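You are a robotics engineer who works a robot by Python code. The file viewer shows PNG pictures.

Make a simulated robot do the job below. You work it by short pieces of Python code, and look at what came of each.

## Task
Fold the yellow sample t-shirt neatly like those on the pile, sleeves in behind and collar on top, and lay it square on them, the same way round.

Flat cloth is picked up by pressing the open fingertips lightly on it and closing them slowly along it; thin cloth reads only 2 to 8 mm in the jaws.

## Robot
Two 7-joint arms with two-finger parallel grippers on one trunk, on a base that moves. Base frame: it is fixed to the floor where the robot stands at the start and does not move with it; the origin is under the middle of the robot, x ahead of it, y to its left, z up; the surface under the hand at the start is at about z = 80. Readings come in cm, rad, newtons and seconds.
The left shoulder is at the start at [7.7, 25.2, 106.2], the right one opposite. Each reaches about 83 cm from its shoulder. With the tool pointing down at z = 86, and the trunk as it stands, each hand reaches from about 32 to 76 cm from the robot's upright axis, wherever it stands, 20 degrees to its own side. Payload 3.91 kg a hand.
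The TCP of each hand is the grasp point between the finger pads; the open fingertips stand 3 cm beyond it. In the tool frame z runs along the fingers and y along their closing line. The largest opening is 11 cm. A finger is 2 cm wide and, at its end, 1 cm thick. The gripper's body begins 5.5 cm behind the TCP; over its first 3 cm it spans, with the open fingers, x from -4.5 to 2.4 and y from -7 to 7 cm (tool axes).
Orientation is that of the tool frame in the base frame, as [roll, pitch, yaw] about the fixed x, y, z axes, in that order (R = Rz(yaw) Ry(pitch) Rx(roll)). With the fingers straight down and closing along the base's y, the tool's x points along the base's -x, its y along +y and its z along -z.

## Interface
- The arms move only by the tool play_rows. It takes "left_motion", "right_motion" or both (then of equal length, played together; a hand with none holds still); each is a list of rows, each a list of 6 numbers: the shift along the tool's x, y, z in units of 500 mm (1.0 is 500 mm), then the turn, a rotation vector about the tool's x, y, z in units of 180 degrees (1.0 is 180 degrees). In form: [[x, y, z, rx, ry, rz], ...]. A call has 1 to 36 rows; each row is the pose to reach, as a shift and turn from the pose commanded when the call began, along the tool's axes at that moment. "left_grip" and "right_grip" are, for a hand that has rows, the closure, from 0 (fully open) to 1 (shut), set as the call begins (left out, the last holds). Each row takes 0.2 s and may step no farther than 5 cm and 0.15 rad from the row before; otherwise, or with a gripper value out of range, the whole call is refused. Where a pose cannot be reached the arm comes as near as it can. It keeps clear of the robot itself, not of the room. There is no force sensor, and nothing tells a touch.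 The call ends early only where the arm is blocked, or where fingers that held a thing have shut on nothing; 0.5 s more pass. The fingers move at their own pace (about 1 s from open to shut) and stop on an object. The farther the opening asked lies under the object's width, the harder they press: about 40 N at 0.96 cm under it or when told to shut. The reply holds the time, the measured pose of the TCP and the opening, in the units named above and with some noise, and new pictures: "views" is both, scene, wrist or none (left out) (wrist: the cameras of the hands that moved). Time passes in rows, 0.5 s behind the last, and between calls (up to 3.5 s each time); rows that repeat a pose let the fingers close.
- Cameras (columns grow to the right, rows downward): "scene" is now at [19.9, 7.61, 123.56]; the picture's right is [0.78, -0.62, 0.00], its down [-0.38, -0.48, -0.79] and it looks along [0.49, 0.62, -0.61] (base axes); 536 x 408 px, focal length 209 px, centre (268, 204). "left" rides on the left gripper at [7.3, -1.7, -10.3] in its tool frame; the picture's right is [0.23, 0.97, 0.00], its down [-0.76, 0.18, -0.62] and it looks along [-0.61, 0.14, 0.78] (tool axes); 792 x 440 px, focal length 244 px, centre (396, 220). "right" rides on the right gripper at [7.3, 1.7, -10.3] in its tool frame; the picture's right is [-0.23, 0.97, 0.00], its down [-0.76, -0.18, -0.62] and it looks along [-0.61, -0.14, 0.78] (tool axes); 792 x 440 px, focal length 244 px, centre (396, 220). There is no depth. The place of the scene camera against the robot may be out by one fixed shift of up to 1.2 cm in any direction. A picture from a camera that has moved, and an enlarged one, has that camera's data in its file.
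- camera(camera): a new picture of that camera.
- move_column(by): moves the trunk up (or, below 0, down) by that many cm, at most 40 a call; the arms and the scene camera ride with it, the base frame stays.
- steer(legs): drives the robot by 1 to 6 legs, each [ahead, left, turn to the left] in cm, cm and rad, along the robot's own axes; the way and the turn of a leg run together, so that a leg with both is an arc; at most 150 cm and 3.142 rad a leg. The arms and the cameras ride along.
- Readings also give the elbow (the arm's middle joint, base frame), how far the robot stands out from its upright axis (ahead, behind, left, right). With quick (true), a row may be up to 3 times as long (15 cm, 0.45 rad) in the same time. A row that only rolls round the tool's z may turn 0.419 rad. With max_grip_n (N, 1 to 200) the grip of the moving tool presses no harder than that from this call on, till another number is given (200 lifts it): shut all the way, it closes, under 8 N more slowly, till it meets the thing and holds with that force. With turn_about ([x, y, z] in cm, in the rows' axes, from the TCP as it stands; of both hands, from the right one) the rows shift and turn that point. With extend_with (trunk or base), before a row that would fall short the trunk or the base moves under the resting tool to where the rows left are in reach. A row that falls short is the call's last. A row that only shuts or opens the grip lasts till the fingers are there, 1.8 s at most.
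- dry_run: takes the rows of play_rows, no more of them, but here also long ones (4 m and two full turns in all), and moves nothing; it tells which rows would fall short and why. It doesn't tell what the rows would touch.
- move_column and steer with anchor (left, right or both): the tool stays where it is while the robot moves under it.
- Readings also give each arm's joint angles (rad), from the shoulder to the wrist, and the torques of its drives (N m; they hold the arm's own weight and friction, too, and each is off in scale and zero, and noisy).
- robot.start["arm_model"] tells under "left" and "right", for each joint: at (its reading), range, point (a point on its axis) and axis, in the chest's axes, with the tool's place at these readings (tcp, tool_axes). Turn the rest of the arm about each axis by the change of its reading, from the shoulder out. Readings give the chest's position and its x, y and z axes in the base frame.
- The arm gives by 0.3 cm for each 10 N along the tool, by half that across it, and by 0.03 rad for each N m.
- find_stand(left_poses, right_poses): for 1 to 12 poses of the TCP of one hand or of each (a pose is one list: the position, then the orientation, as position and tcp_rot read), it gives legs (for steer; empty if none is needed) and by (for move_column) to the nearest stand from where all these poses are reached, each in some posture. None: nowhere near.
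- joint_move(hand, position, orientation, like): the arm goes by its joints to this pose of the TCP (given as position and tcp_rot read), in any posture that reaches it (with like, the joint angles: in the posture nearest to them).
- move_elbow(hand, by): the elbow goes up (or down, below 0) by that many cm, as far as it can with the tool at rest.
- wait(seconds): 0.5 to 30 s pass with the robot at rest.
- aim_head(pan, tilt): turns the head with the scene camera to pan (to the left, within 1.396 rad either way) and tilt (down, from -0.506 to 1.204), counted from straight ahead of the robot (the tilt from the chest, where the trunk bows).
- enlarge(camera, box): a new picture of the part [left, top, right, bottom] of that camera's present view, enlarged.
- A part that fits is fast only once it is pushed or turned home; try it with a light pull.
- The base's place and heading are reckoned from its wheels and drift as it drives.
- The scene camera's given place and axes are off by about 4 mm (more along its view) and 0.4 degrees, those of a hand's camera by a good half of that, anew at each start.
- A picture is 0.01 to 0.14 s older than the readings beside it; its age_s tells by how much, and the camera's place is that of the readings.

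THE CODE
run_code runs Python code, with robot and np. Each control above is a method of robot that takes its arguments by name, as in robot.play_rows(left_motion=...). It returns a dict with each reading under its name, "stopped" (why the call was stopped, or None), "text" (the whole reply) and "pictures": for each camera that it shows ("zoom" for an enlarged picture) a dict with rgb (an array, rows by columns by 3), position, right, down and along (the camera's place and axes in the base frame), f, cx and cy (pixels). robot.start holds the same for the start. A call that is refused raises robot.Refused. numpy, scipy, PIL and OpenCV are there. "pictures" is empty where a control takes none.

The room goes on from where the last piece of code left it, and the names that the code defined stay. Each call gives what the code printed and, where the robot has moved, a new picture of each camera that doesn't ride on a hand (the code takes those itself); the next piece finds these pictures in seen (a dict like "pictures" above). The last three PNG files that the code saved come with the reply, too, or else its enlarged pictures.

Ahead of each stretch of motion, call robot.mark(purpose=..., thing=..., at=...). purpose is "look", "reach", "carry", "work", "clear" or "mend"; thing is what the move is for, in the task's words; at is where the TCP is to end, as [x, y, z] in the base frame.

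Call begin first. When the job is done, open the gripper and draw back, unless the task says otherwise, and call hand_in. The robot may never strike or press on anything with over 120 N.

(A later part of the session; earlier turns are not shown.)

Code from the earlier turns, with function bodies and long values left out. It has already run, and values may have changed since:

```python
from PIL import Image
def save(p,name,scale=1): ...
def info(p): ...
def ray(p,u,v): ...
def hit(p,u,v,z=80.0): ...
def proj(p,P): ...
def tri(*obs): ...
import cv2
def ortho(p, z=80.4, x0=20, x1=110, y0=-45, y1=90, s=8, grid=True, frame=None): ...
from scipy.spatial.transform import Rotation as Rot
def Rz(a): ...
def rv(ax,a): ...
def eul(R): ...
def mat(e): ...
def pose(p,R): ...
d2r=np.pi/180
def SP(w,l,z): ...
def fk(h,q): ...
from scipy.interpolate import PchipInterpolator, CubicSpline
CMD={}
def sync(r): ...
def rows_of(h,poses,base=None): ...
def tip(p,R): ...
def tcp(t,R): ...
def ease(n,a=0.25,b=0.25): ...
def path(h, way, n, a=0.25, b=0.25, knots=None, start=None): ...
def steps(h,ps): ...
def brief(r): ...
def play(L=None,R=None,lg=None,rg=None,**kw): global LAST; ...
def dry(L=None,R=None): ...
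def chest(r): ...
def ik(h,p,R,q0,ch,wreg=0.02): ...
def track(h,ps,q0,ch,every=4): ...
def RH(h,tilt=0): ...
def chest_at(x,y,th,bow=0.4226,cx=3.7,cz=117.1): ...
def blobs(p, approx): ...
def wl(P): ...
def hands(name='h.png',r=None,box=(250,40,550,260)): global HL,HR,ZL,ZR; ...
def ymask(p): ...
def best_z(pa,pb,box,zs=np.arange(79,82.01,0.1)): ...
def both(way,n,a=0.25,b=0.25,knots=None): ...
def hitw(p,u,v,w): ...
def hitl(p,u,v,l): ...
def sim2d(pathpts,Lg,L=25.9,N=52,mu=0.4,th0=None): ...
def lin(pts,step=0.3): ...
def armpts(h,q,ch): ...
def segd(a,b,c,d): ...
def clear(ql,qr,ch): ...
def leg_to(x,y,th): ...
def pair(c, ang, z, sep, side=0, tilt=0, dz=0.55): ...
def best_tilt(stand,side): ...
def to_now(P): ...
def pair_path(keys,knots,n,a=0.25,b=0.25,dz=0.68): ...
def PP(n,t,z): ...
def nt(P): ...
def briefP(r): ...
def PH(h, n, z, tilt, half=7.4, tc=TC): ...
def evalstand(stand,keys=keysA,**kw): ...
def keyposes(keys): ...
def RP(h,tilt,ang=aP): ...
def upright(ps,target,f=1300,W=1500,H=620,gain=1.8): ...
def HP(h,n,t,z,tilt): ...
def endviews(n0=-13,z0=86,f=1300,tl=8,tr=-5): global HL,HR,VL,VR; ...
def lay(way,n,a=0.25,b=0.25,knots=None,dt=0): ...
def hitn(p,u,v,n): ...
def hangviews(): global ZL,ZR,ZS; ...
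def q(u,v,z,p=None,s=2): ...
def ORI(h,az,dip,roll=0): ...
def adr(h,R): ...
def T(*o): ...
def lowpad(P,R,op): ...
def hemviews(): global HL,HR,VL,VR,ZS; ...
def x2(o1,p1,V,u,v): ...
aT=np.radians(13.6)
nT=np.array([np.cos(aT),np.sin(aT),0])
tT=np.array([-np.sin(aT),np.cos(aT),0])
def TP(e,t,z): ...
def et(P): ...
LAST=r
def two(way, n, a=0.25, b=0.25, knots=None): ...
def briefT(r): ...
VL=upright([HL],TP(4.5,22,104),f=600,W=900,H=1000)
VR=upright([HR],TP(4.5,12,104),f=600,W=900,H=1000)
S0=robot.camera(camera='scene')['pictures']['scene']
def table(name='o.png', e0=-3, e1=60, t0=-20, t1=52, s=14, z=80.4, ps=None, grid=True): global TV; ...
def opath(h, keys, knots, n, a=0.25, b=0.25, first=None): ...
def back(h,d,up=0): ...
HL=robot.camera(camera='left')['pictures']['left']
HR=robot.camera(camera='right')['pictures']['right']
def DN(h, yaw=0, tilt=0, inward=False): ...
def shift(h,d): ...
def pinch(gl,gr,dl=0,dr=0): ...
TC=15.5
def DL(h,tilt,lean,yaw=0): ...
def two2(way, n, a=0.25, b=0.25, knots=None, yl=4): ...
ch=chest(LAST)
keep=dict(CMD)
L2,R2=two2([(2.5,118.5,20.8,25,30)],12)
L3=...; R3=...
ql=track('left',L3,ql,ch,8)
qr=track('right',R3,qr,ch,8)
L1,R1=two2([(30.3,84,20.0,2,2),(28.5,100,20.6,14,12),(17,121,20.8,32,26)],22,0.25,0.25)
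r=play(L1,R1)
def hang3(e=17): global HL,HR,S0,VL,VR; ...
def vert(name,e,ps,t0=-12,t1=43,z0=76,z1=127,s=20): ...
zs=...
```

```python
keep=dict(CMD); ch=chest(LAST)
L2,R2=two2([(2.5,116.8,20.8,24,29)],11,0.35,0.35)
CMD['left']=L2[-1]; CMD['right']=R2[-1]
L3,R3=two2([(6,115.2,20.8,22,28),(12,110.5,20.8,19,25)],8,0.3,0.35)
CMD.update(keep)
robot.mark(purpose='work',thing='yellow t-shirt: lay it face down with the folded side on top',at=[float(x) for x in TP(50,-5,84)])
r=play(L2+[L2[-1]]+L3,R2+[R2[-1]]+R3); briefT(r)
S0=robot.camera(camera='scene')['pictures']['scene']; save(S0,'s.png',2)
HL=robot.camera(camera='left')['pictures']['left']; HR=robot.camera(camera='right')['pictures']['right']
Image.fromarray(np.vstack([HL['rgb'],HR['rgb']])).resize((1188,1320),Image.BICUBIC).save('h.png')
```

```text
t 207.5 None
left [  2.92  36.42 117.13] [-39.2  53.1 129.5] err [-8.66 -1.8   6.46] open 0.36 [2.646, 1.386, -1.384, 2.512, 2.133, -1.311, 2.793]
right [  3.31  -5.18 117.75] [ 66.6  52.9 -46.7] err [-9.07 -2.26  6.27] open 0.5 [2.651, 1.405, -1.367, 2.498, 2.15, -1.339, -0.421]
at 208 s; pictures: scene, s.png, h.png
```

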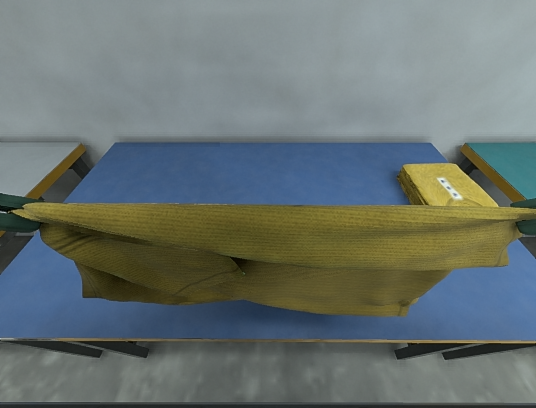

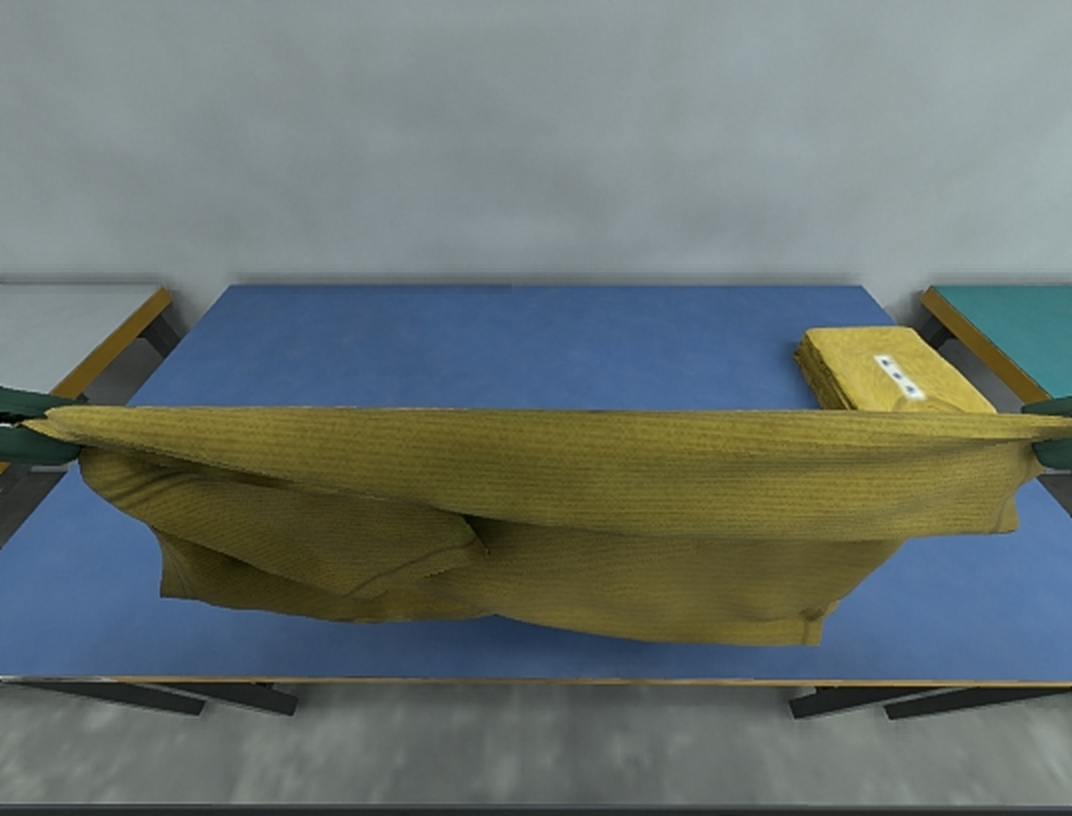

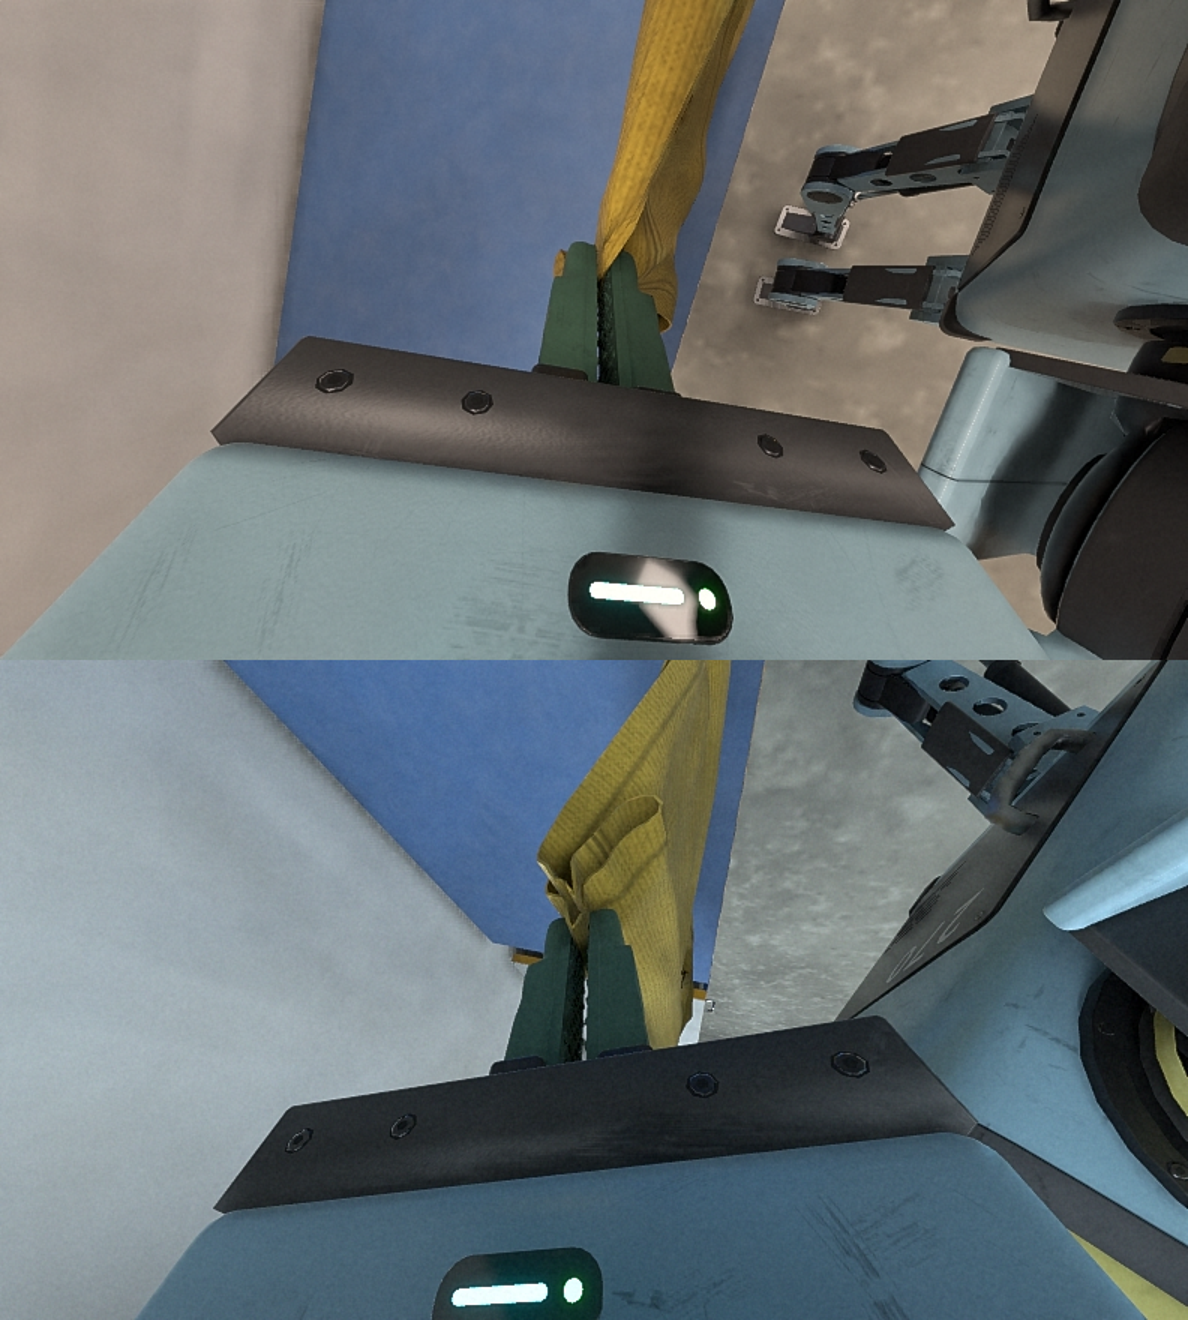

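```python
print(r['text'][:1500])
for i in (8,9,10): print(et(tip(*L2[i])),et(tip(*R2[i])))
```

```text
time_s: 207.5
left_position: [26.6, 45.38, 119.53]
left_tcp_rot: [-2.695, -0.482, -1.485]
left_opening: 0.36
left_joint angles: [2.646, 1.386, -1.384, 2.512, 2.133, -1.311, 2.793]
left_joint torques: [4.51, -7.13, 3.52, -5.9, -0.18, 0.15, 0.16]
left_elbow: [1.5, 75.69, 122.31]
left hand out of reach, approached as far as the arm can: row 10 (row 10: joint 4 at its end (1 is at the shoulder); short by 0.6 cm and 0.0 rad)
right_position: [37.44, 2.24, 120.14]
right_tcp_rot: [-2.663, 0.454, -1.11]
right_opening: 0.5
right_joint angles: [2.651, 1.405, -1.367, 2.498, 2.15, -1.339, -0.421]
right_joint torques: [4.79, -6.79, 5.84, -5.86, -0.08, 0.42, -0.16]
right_elbow: [29.19, -35.91, 121.92]
left joints allow a turn about the tool's z of: [5.76, -0.175]
right joints allow a turn about the tool's z of: [3.316, -2.618]
trunk travel left (down, up): [-42.5, 8.9]
robot x, y, heading: [3.65, 16.87, 0.251]
stands out: [33.0, 28.0, 64.0, 64.0]
chest position: [7.25, 17.92, 117.15]
chest axes: [[0.8844, 0.2246, -0.4092], [-0.2462, 0.9692, -0.0001], [0.3965, 0.1008, 0.9125]]
head pan, tilt: [0.002, 0.848]
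[  3.41  36.3  117.2 ] [  4.31  -5.3  118.  ]
[  2.41  36.3  116.9 ] [  3.31  -5.3  117.7 ]
[  2.05  36.3  116.8 ] [  2.95  -5.3  117.6 ]
at 208 s; pictures: none, as the robot has not moved
```

```python
CMD['right']=R2[9]; CMD['left']=(np.array(r['left_position'],float),L2[9][1])
L3,R3=two2([(6.5,115.2,20.8,22,28),(12,110.5,20.8,19,25)],8,0.3,0.35)
r=play(L3,R3); briefT(r)
S0=robot.camera(camera='scene')['pictures']['scene']; save(robot.enlarge(camera='scene',box=[90,140,470,320])['pictures']['zoom'],'s.png',3)
```

```text
t 212.2 None
left [ 11.61  36.35 110.52] [-40.8  58.8 126. ] err [0.02 0.06 0.01] open 0.36 [2.41, 1.243, -1.536, 2.353, 1.873, -1.241, 2.712]
right [ 12.42  -5.19 111.33] [ 69.3  58.9 -51.2] err [-0.04  0.09  0.03] open 0.5 [2.407, 1.26, -1.511, 2.321, 1.899, -1.274, -0.52]
at 212 s; pictures: scene, s.png
```

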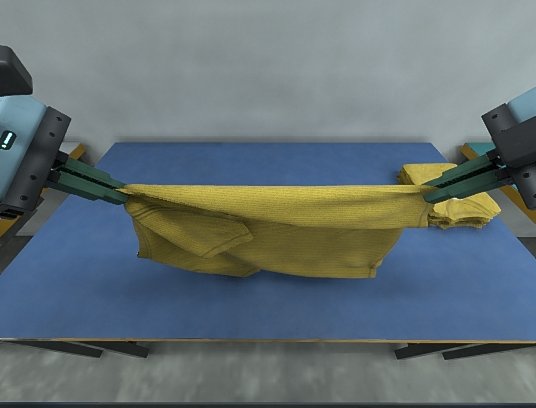

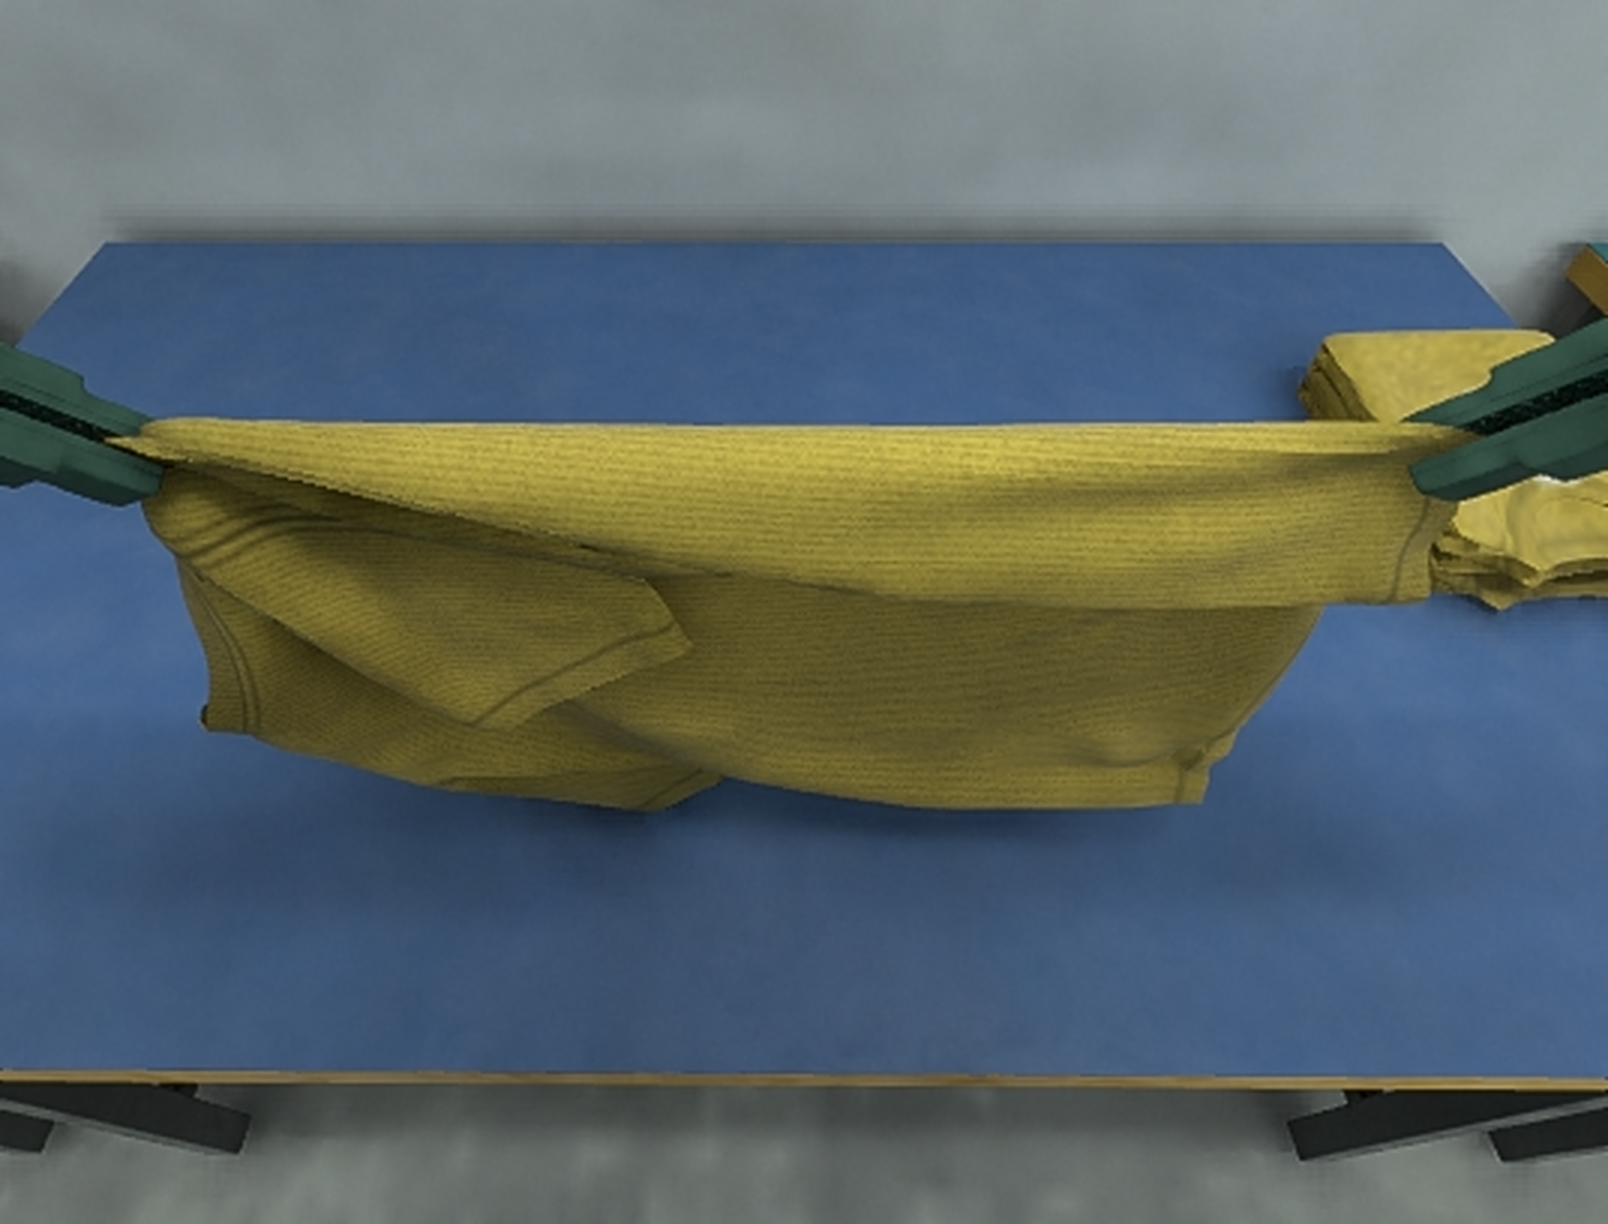

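```python
L3,R3=two2([(21,103.5,20.8,13,19)],6,0.35,0.35)
r=play(L3,R3)
b=TP(-17,15.5,0); r=robot.steer(legs=[leg_to(b[0],b[1],aT)]); LAST=r; sync(r); briefT(r); print(et(np.r_[r['robot x, y, heading'][:2],0]),r['robot x, y, heading'])
save(robot.enlarge(camera='scene',box=[110,130,450,330])['pictures']['zoom'],'s.png',3)
```

```text
t 217.1 None
left [ 31.04  35.7  103.61] [-43.3  67.1 122.3] err [0. 0. 0.] open 0.36 [2.274, 1.016, -1.677, 2.042, 1.751, -1.223, 2.615]
right [ 31.29  -5.85 104.3 ] [ 69.4  66.8 -54.4] err [0. 0. 0.] open 0.48 [2.276, 1.044, -1.658, 2.026, 1.766, -1.244, -0.613]
[-17.61  16.02   0.  ] [12.84, 19.59, 0.236]
at 217 s; pictures: scene, s.png
```

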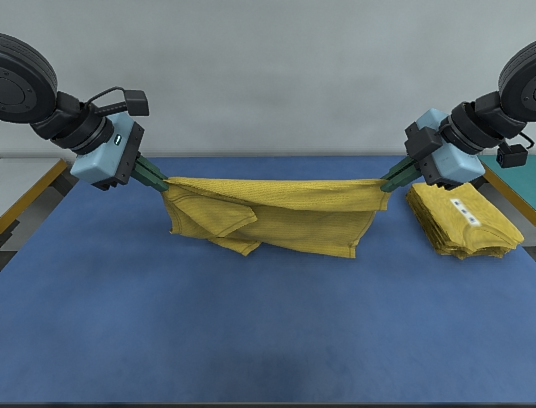

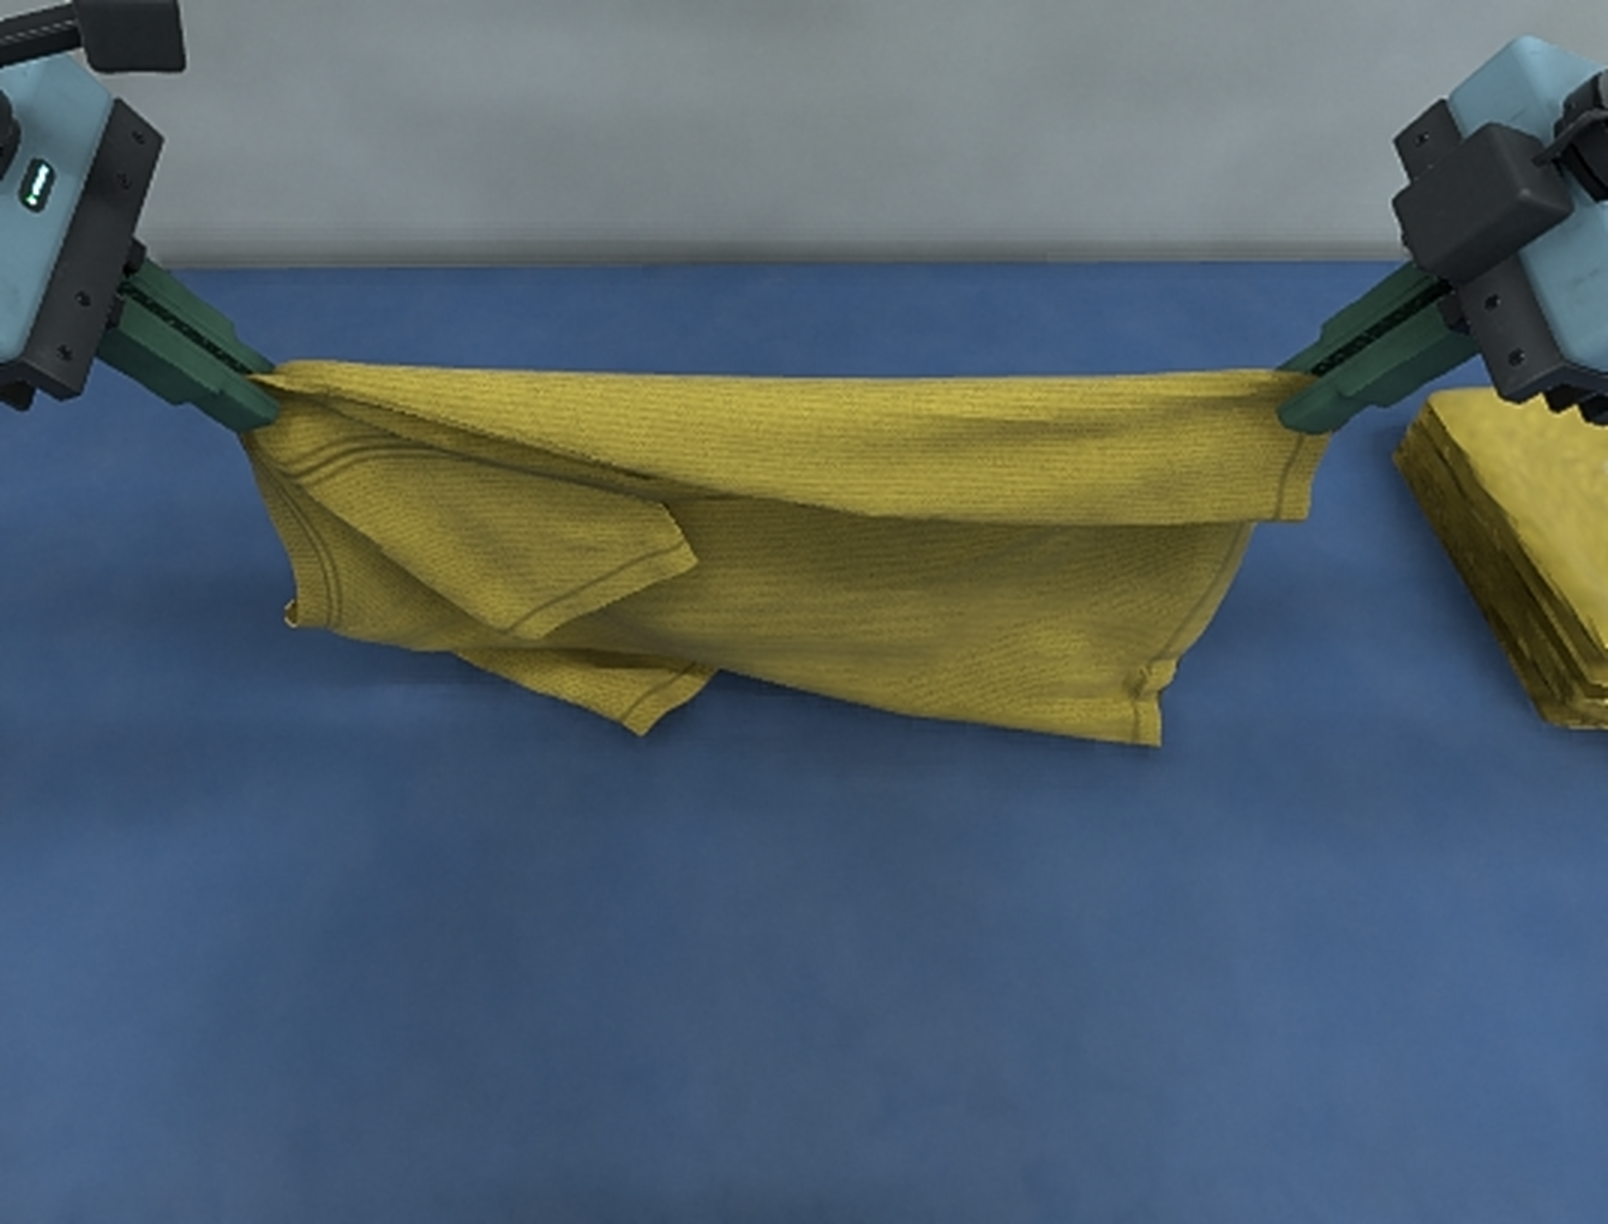

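```python
Z=robot.enlarge(camera='scene',box=[110,130,450,330])['pictures']['zoom']
for nm,(u,v) in dict(tip=(641,736),cuff=(718,671),hem=(1161,745),top=(450,652)).items(): print(nm,et(hit(Z,u/3,v/3,82.0)))
HL=robot.camera(camera='left')['pictures']['left']; HR=robot.camera(camera='right')['pictures']['right']
VR=upright([HR,robot.enlarge(camera='right',box=[300,0,560,230])['pictures']['zoom']],TP(28,10,90),f=700,W=1000,H=900); save(VR,'vr.png')
VL=upright([HL],TP(28,30,84),f=500,W=1000,H=900); save(VL,'vl.png')
```

```text
tip [27.97 21.59 82.  ]
cuff [32.13 17.37 82.  ]
hem [27.41 -7.33 82.  ]
top [33.44 33.36 82.  ]
at 219 s; pictures: vr.png, vl.png
```

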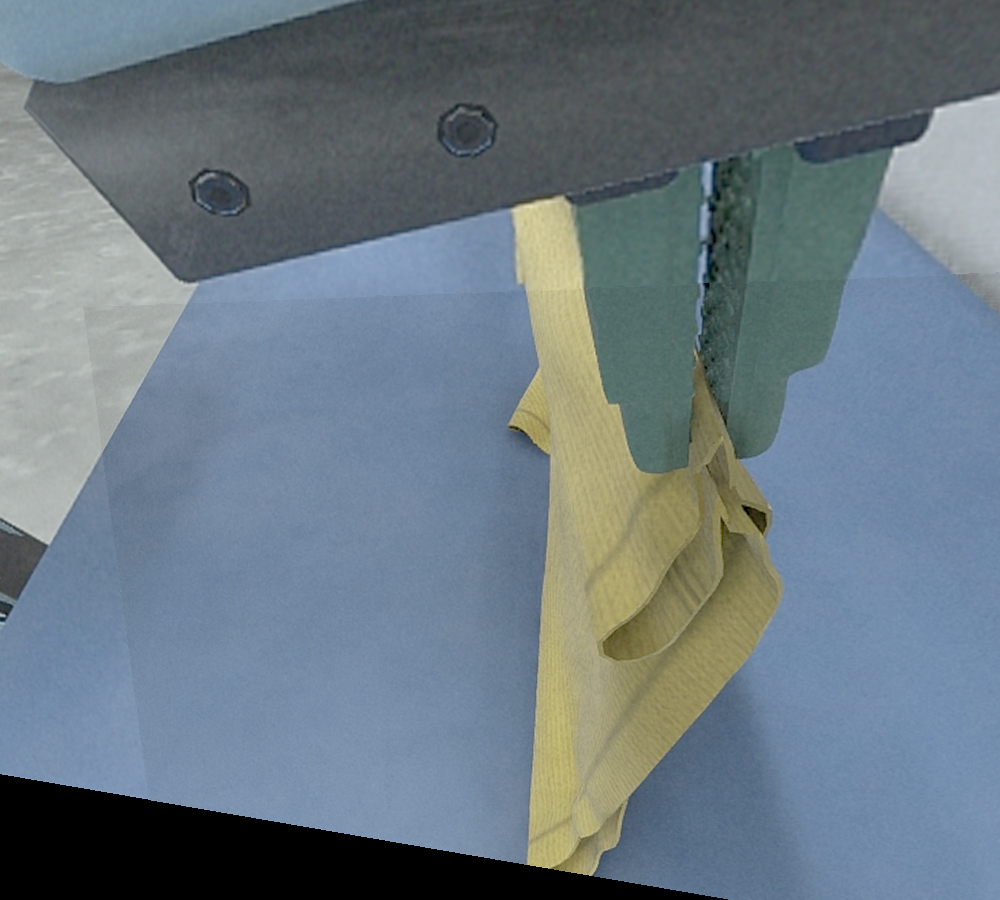

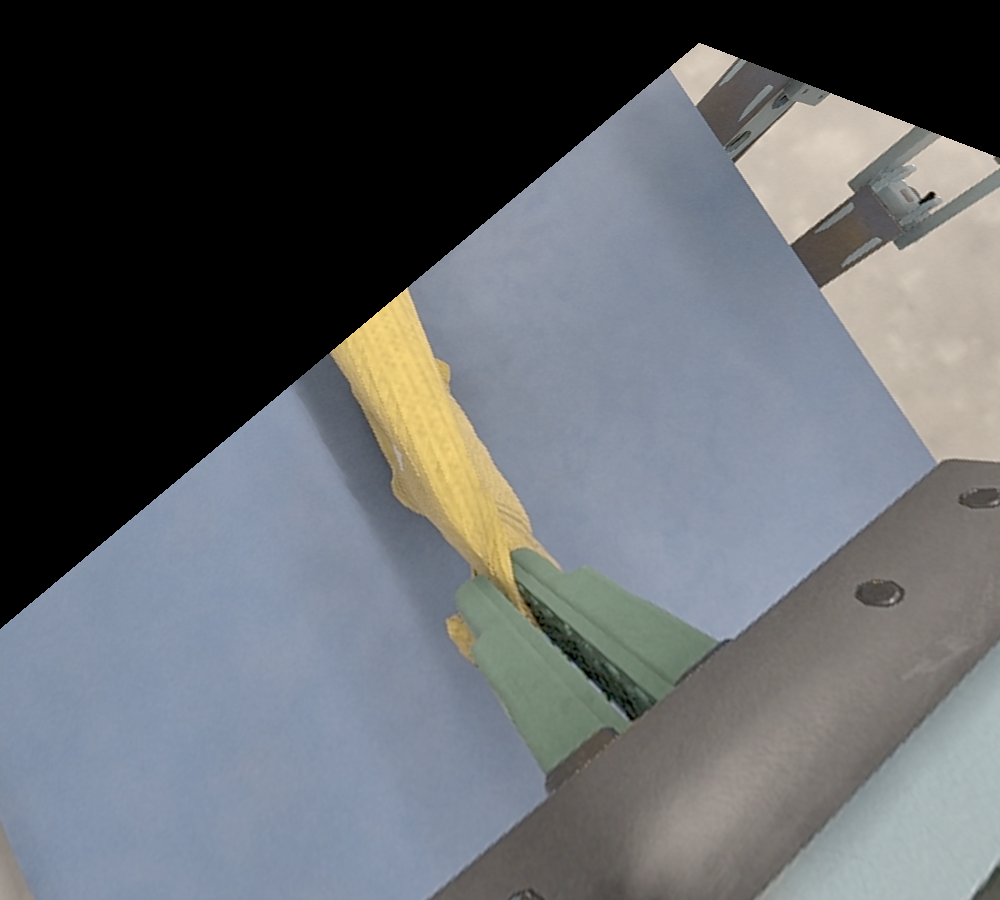

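```python
TC=14.9
PL=[pose(*tcp(TP(e,TC+20.8,81),DL('left',ti,0,4))) for e,ti in ((54,-10),(59,-5),(32,0))]
PR=[pose(*tcp(TP(e,TC-20.8,81.7),DL('right',ti,0))) for e,ti in ((54.5,-10),(59,-5),(32,0))]
d=robot.find_stand(left_poses=PL,right_poses=PR); print(d['text'])
b=TP(-8.5,15.5,0); ch2=chest_at(b[0],b[1],aT)
for e,ti in ((54,-10),(54,-20),(58,-5),(60,0),(28,0),(24,0),(21,0)):
    q1,a1,b1,e1=ik('left',*tcp(TP(e,TC+20.8,81),DL('left',ti,0,4)),[2.1,0.5,-2.1,1.3,1.8,-1.1,2.5],ch2); print(e,ti,q1.round(2),round(a1,2))
```

```text
legs: [[15.0, 0.0, 0.0]]
by: 0.0
54 -10 [ 1.9   0.21 -2.    0.66  1.95 -1.39  2.04] 0.01
54 -20 [ 1.81  0.01 -1.96  0.19  1.97 -1.61  1.81] 1.08
58 -5 [ 1.83  0.02 -1.97  0.23  1.94 -1.4   1.83] 0.12
60 0 [ 1.83  0.02 -1.97  0.22  1.93 -1.32  1.83] 0.15
28 0 [ 1.67  0.89 -1.67  2.21  1.2  -1.42  3.  ] 0.01
24 0 [ 1.31  0.91 -1.32  2.34  1.07 -1.63  3.  ] 0.01
21 0 [ 1.09  0.9  -1.14  2.44  0.99 -1.75  3.  ] 0.01
at 219 s; pictures: scene
```

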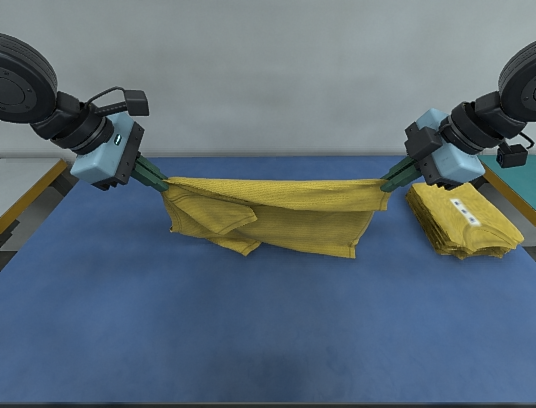

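```python
r=robot.steer(legs=[[11,0,0]],anchor='both'); LAST=r; sync(r); briefT(r); print(et(np.r_[r['robot x, y, heading'][:2],0]),r['robot x, y, heading'])
if not r['stopped']:
    L3,R3=two2([(38,97.3,20.8,7,14),(46,89.5,20.8,-2,8),(52,83.8,20.8,-10,3),(54.3,81.3,20.8,-14,0)],18,0.25,0.25)
    d=robot.dry_run(left_motion=rows_of('left',L3),right_motion=rows_of('right',R3)); print(d['text'])
    if 'every row is in reach' in d['text']:
        r=play(L3,R3); briefT(r)
        table(z=82.0,e0=15,e1=65,t0=-16,t1=46,s=18)
        hands(box=(290,60,530,240))
```

```text
t 221.7 None
left [ 31.07  35.58 103.57] [-43.4  67.1 122.3] err [0. 0. 0.] open 0.36 [2.34, 1.203, -1.655, 2.435, 1.737, -1.244, 2.836]
right [ 31.32  -5.9  104.29] [ 69.2  66.8 -54.4] err [0. 0. 0.] open 0.48 [2.34, 1.243, -1.632, 2.416, 1.765, -1.269, -0.405]
[-6.13 15.7   0.  ] [24.08, 21.98, 0.237]
every row is in reach
t 225.8 None
left [53.88 35.68 81.33] [-166.4   76.2   -4.1] err [ 0.02 -0.01  0.03] open 0.36 [1.864, 0.293, -1.829, 0.803, 1.806, -1.485, 2.133]
right [54.65 -5.84 82.07] [-167.1   75.9 -179.5] err [-0.1   0.03 -0.03] open 0.48 [1.862, 0.274, -1.81, 0.721, 1.803, -1.52, -1.143]
at 227 s; pictures: scene, o.png, h.png
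```

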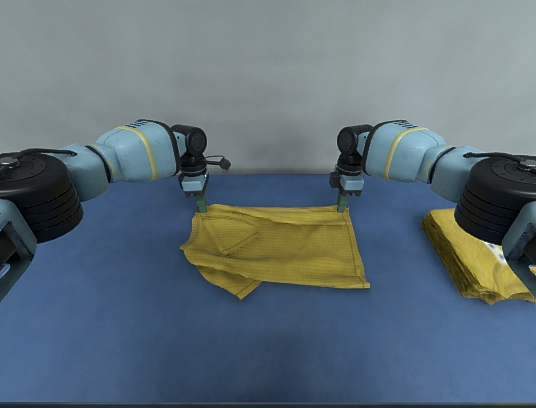

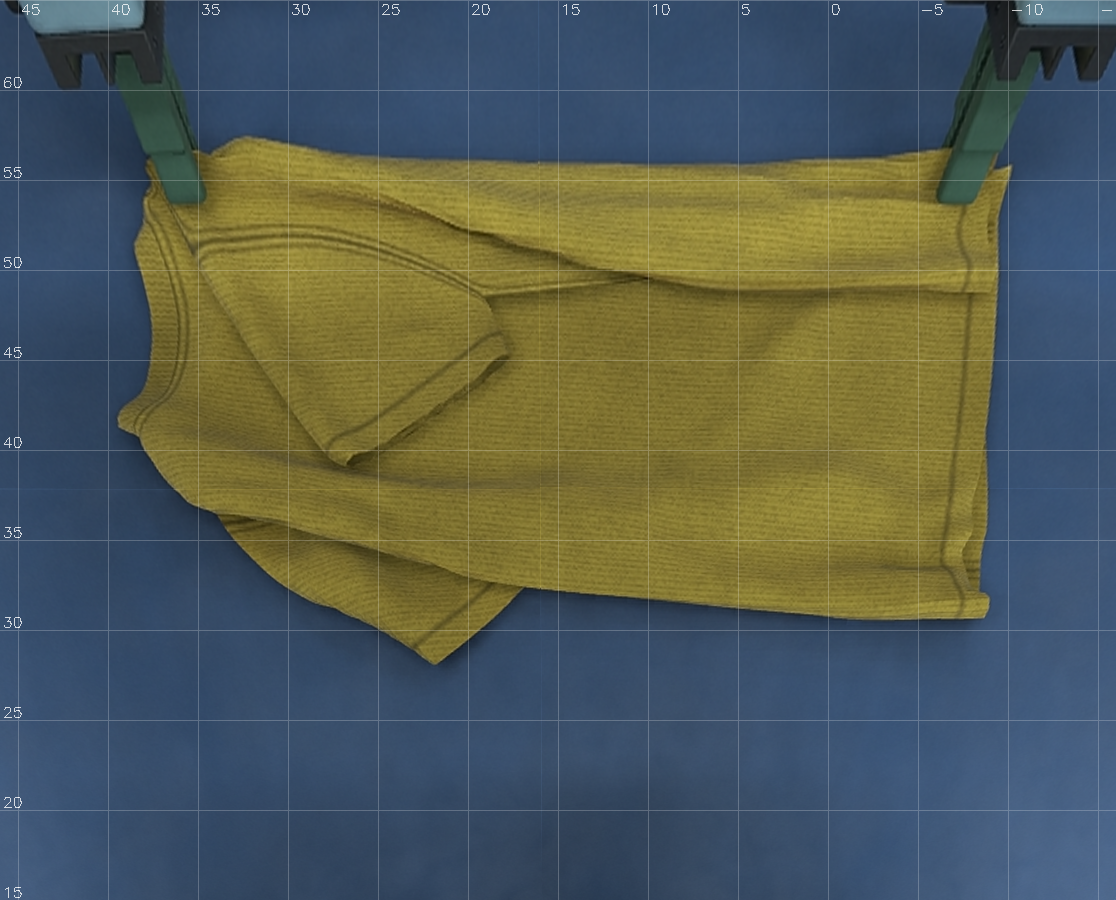

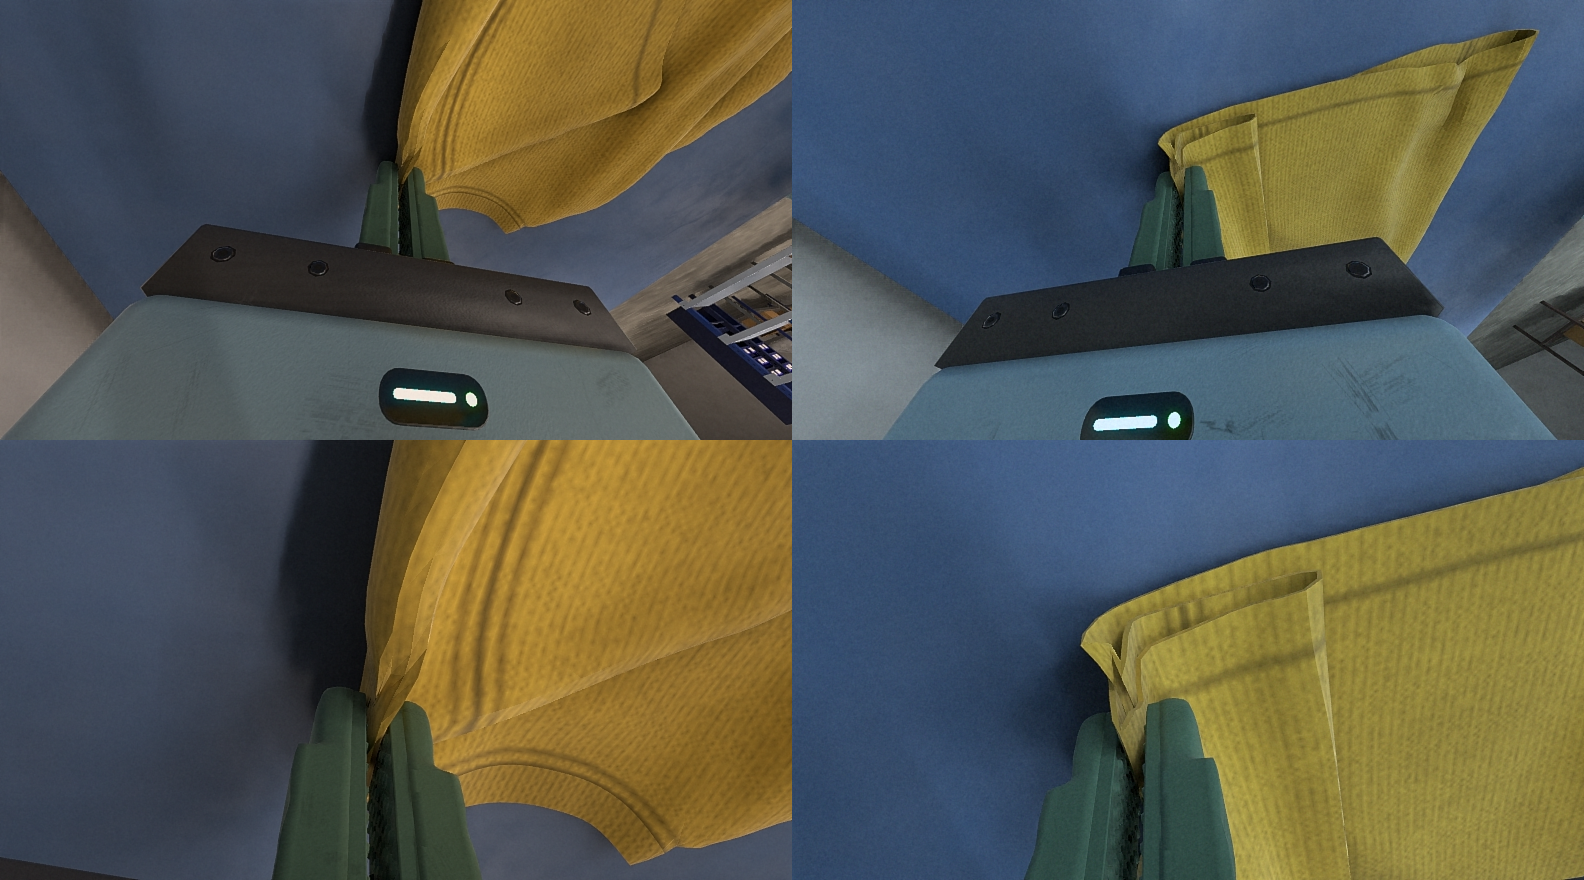

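```python
def ypath(h,keys,knots,n,first,a=0.2,b=0.2):
    # keys: (e,t,z,yaw,tilt): fingers down, yaw from the camera-outward pose, tilt>0 fingers forward
    f=PchipInterpolator(knots,np.array([first]+list(keys),float)); out=[]
    for s in np.clip(ease(n,a,b),0,1):
        e,t,z,yaw,ti=f(s); out.append(tcp(TP(e,t,z),DN(h,yaw,ti)))
    return out
print(Rot.from_matrix(DN('left',184,-14).T@CMD['left'][1]).magnitude(),Rot.from_matrix(DN('right',0,-14).T@CMD['right'][1]).magnitude())
fl=np.r_[et(tip(*CMD['left'])),184,-14]; fr=np.r_[et(tip(*CMD['right'])),0,-14]
La=ypath('left',[(55.3,35.7,81.5,184,-13),(56.6,35.9,84,184,-10),(56,36.5,88,182,-6)],[0,0.4,0.72,1],8,fl,0.3,0.05)
Ra=ypath('right',[(56.1,-5.9,82.3,0,-13),(57.4,-6.1,84.8,0,-10),(56.8,-6.7,88.8,0,-6)],[0,0.4,0.72,1],8,fr,0.3,0.05)
Lb=ypath('left',[(44,37,95,110,0),(31,33,95,28,0)],[0,0.5,1],24,np.array([56,36.5,88,182,-6]),0.06,0.15)
Rb=ypath('right',[(45,-9,95,0,0),(34,-8,95.7,0,0)],[0,0.5,1],24,np.array([56.8,-6.7,88.8,0,-6]),0.06,0.15)
Lw=[CMD['left']]*2+La+Lb; Rw=[CMD['right']]*2+Ra+Rb
print(steps('left',Lw),steps('right',Rw)); dry(Lw,Rw)
```

```text
6.00785811452745e-17 3.1251397942450466e-17
(np.float64(2.1), 0.133) (np.float64(2.1), 0.034)
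every row is in reach
at 227 s; pictures: scene
```

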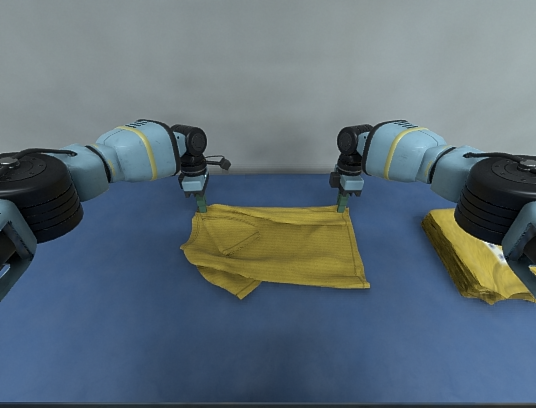

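```python
Lb=ypath('left',[(44,34,94,115,0),(31,26.5,92,42,0)],[0,0.5,1],22,np.array([56,36.5,88,182,-6]),0.06,0.15)
Rb=ypath('right',[(45,-8,93,0,0),(35,-7.5,92.7,0,0)],[0,0.5,1],22,np.array([56.8,-6.7,88.8,0,-6]),0.06,0.15)
Lw=[CMD['left']]*2+La+Lb; Rw=[CMD['right']]*2+Ra+Rb
print(steps('left',Lw),steps('right',Rw))
robot.mark(purpose='reach',thing='yellow t-shirt: near sleeve and hem corner',at=[float(x) for x in Lw[-1][0]])
r=play(Lw,Rw,lg=0.62,rg=0.62); briefT(r)
table(z=82.0,e0=15,e1=65,t0=-16,t1=46,s=18)
HL=robot.camera(camera='left')['pictures']['left']; HR=robot.camera(camera='right')['pictures']['right']
Image.fromarray(np.vstack([HL['rgb'],HR['rgb']])).resize((1188,1320),Image.BICUBIC).save('h.png')
```

```text
(np.float64(2.1), 0.128) (np.float64(2.1), 0.034)
t 234.6 None
left [31.07 26.45 92.01] [-124.5   90.  -180. ] err [ 0.08 -0.03  0.01] open 4.17 [2.124, 0.586, -1.798, 2.192, 1.574, -1.381, 0.756]
right [34.94 -7.51 92.69] [13.8 89.9 -0. ] err [-0.06 -0.02 -0.01] open 4.17 [2.21, 0.929, -1.89, 2.159, 1.6, -1.381, -0.37]
at 235 s; pictures: scene, o.png, h.png
```

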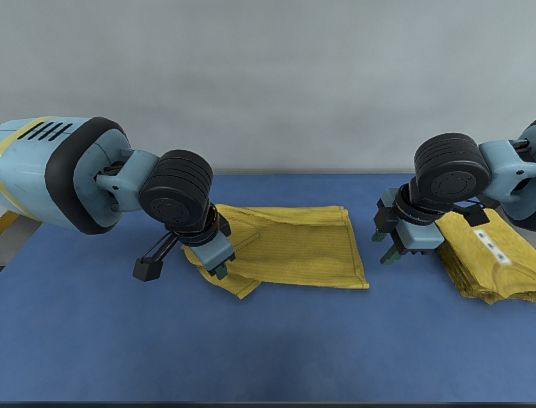

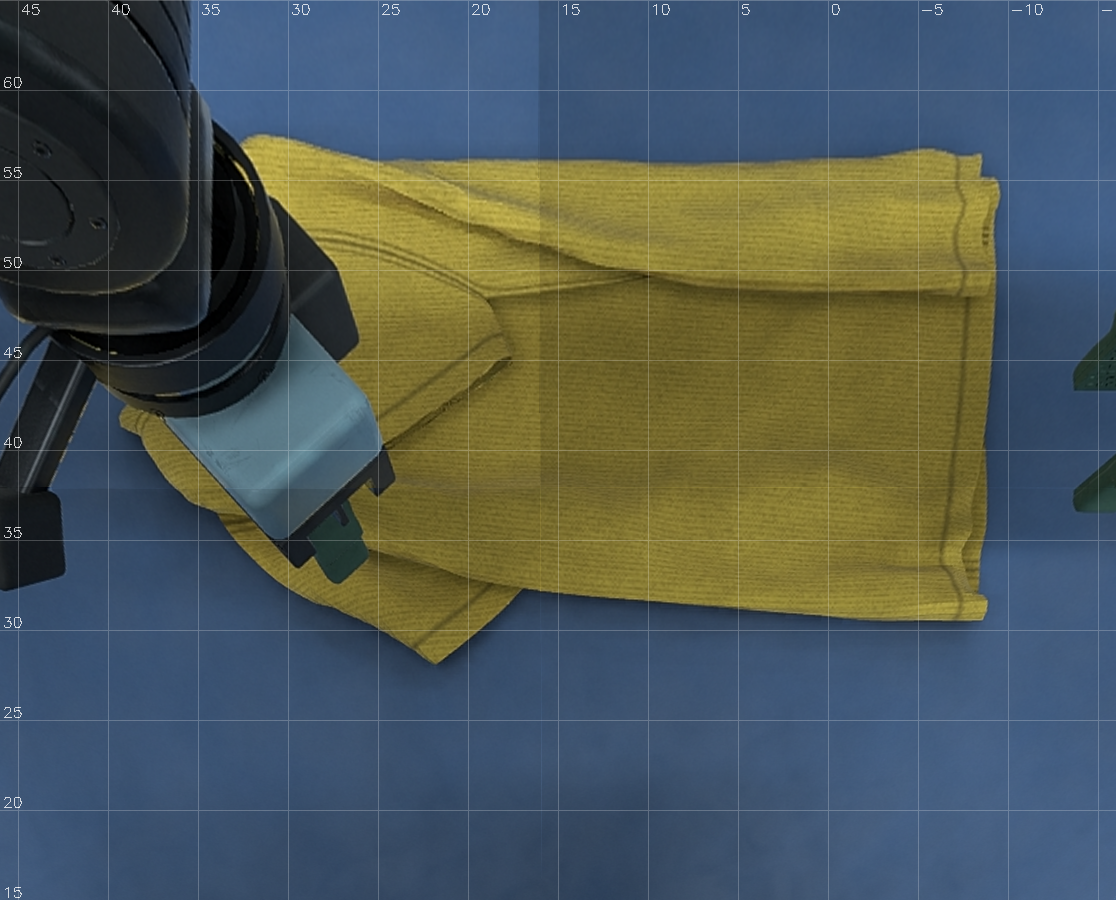

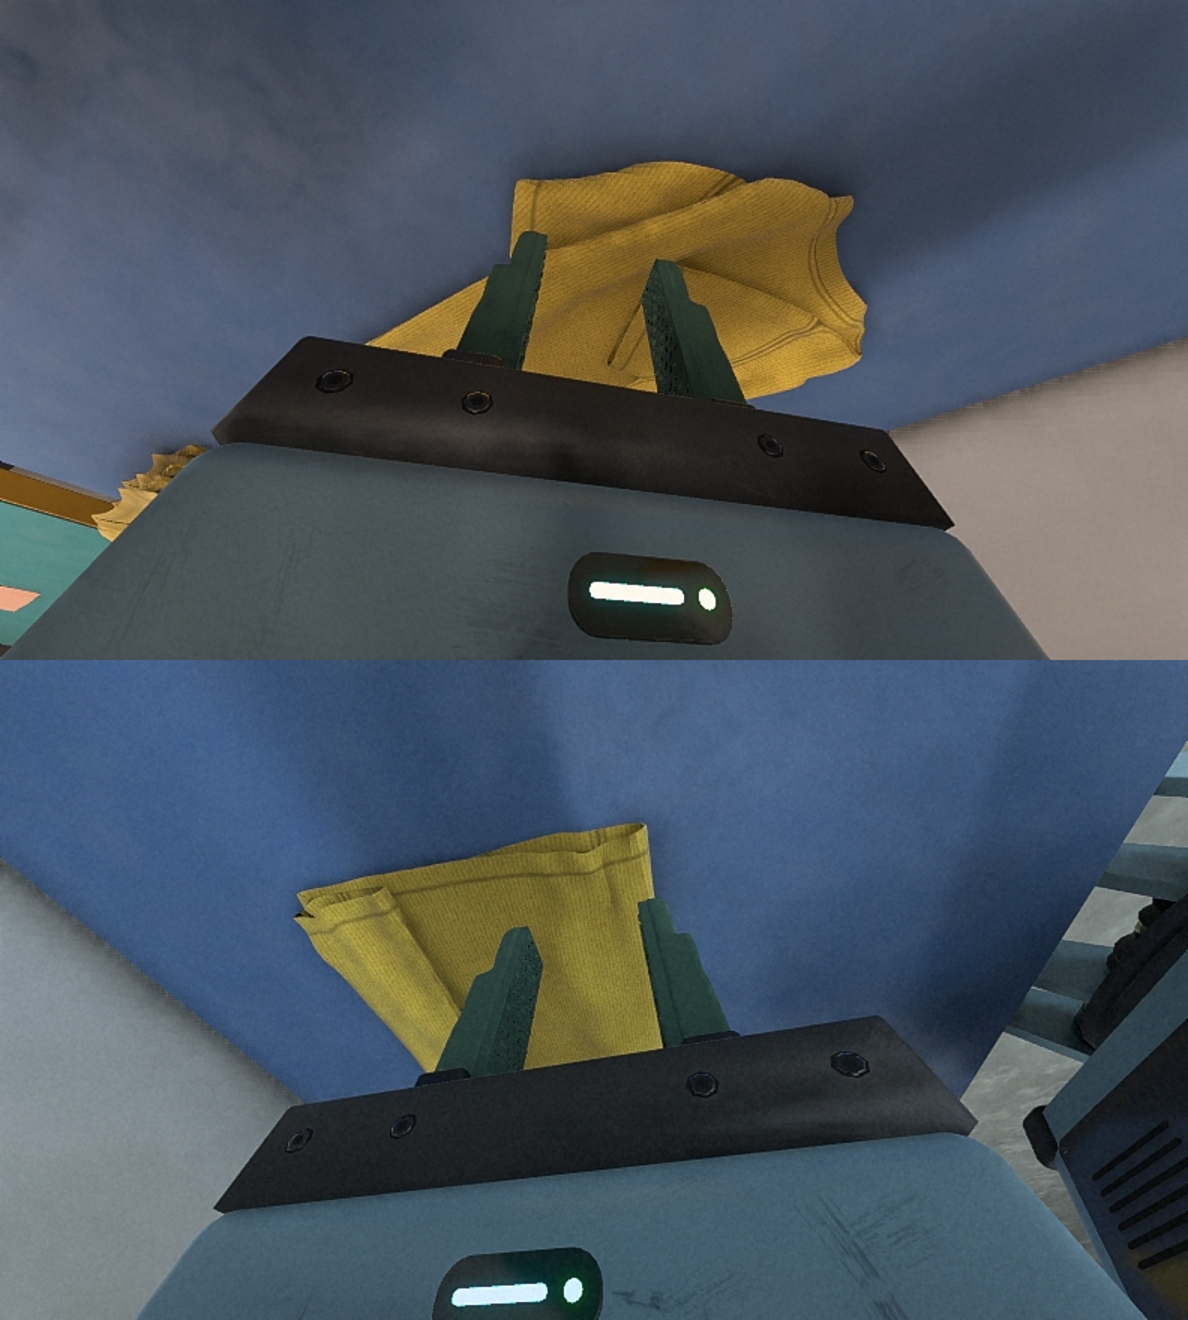

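```python
a=[robot.enlarge(camera='left',box=b)['pictures']['zoom'] for b in ([320,90,500,210],[440,90,620,270])]
b=[robot.enlarge(camera='right',box=b)['pictures']['zoom'] for b in ([185,110,335,240],[300,90,450,220])]
def brighten(n,g=0.7): im=np.array(Image.open(n)); return (255*(im/255.)**g).astype(np.uint8)
table('ol.png',e0=24,e1=61,t0=13,t1=43,s=28,z=80.1,ps=[HL]+a); TL=TV
table('or.png',e0=24,e1=61,t0=-12,t1=8,s=28,z=80.9,ps=[HR]+b); TR=TV
Image.fromarray(np.hstack([brighten('ol.png'),brighten('or.png')])).save('o2.png')
Image.fromarray(np.vstack([b[0]['rgb'][:, :500],b[1]['rgb'][:, :500]])).resize((750,1320),Image.BICUBIC).save('z.png')
print(et(HL['position']),et(HR['position']))
```

```text
[ 24.97  30.81 105.36] [ 33.22 -14.66 105.97]
at 235 s; pictures: or.png, o2.png, z.png
```

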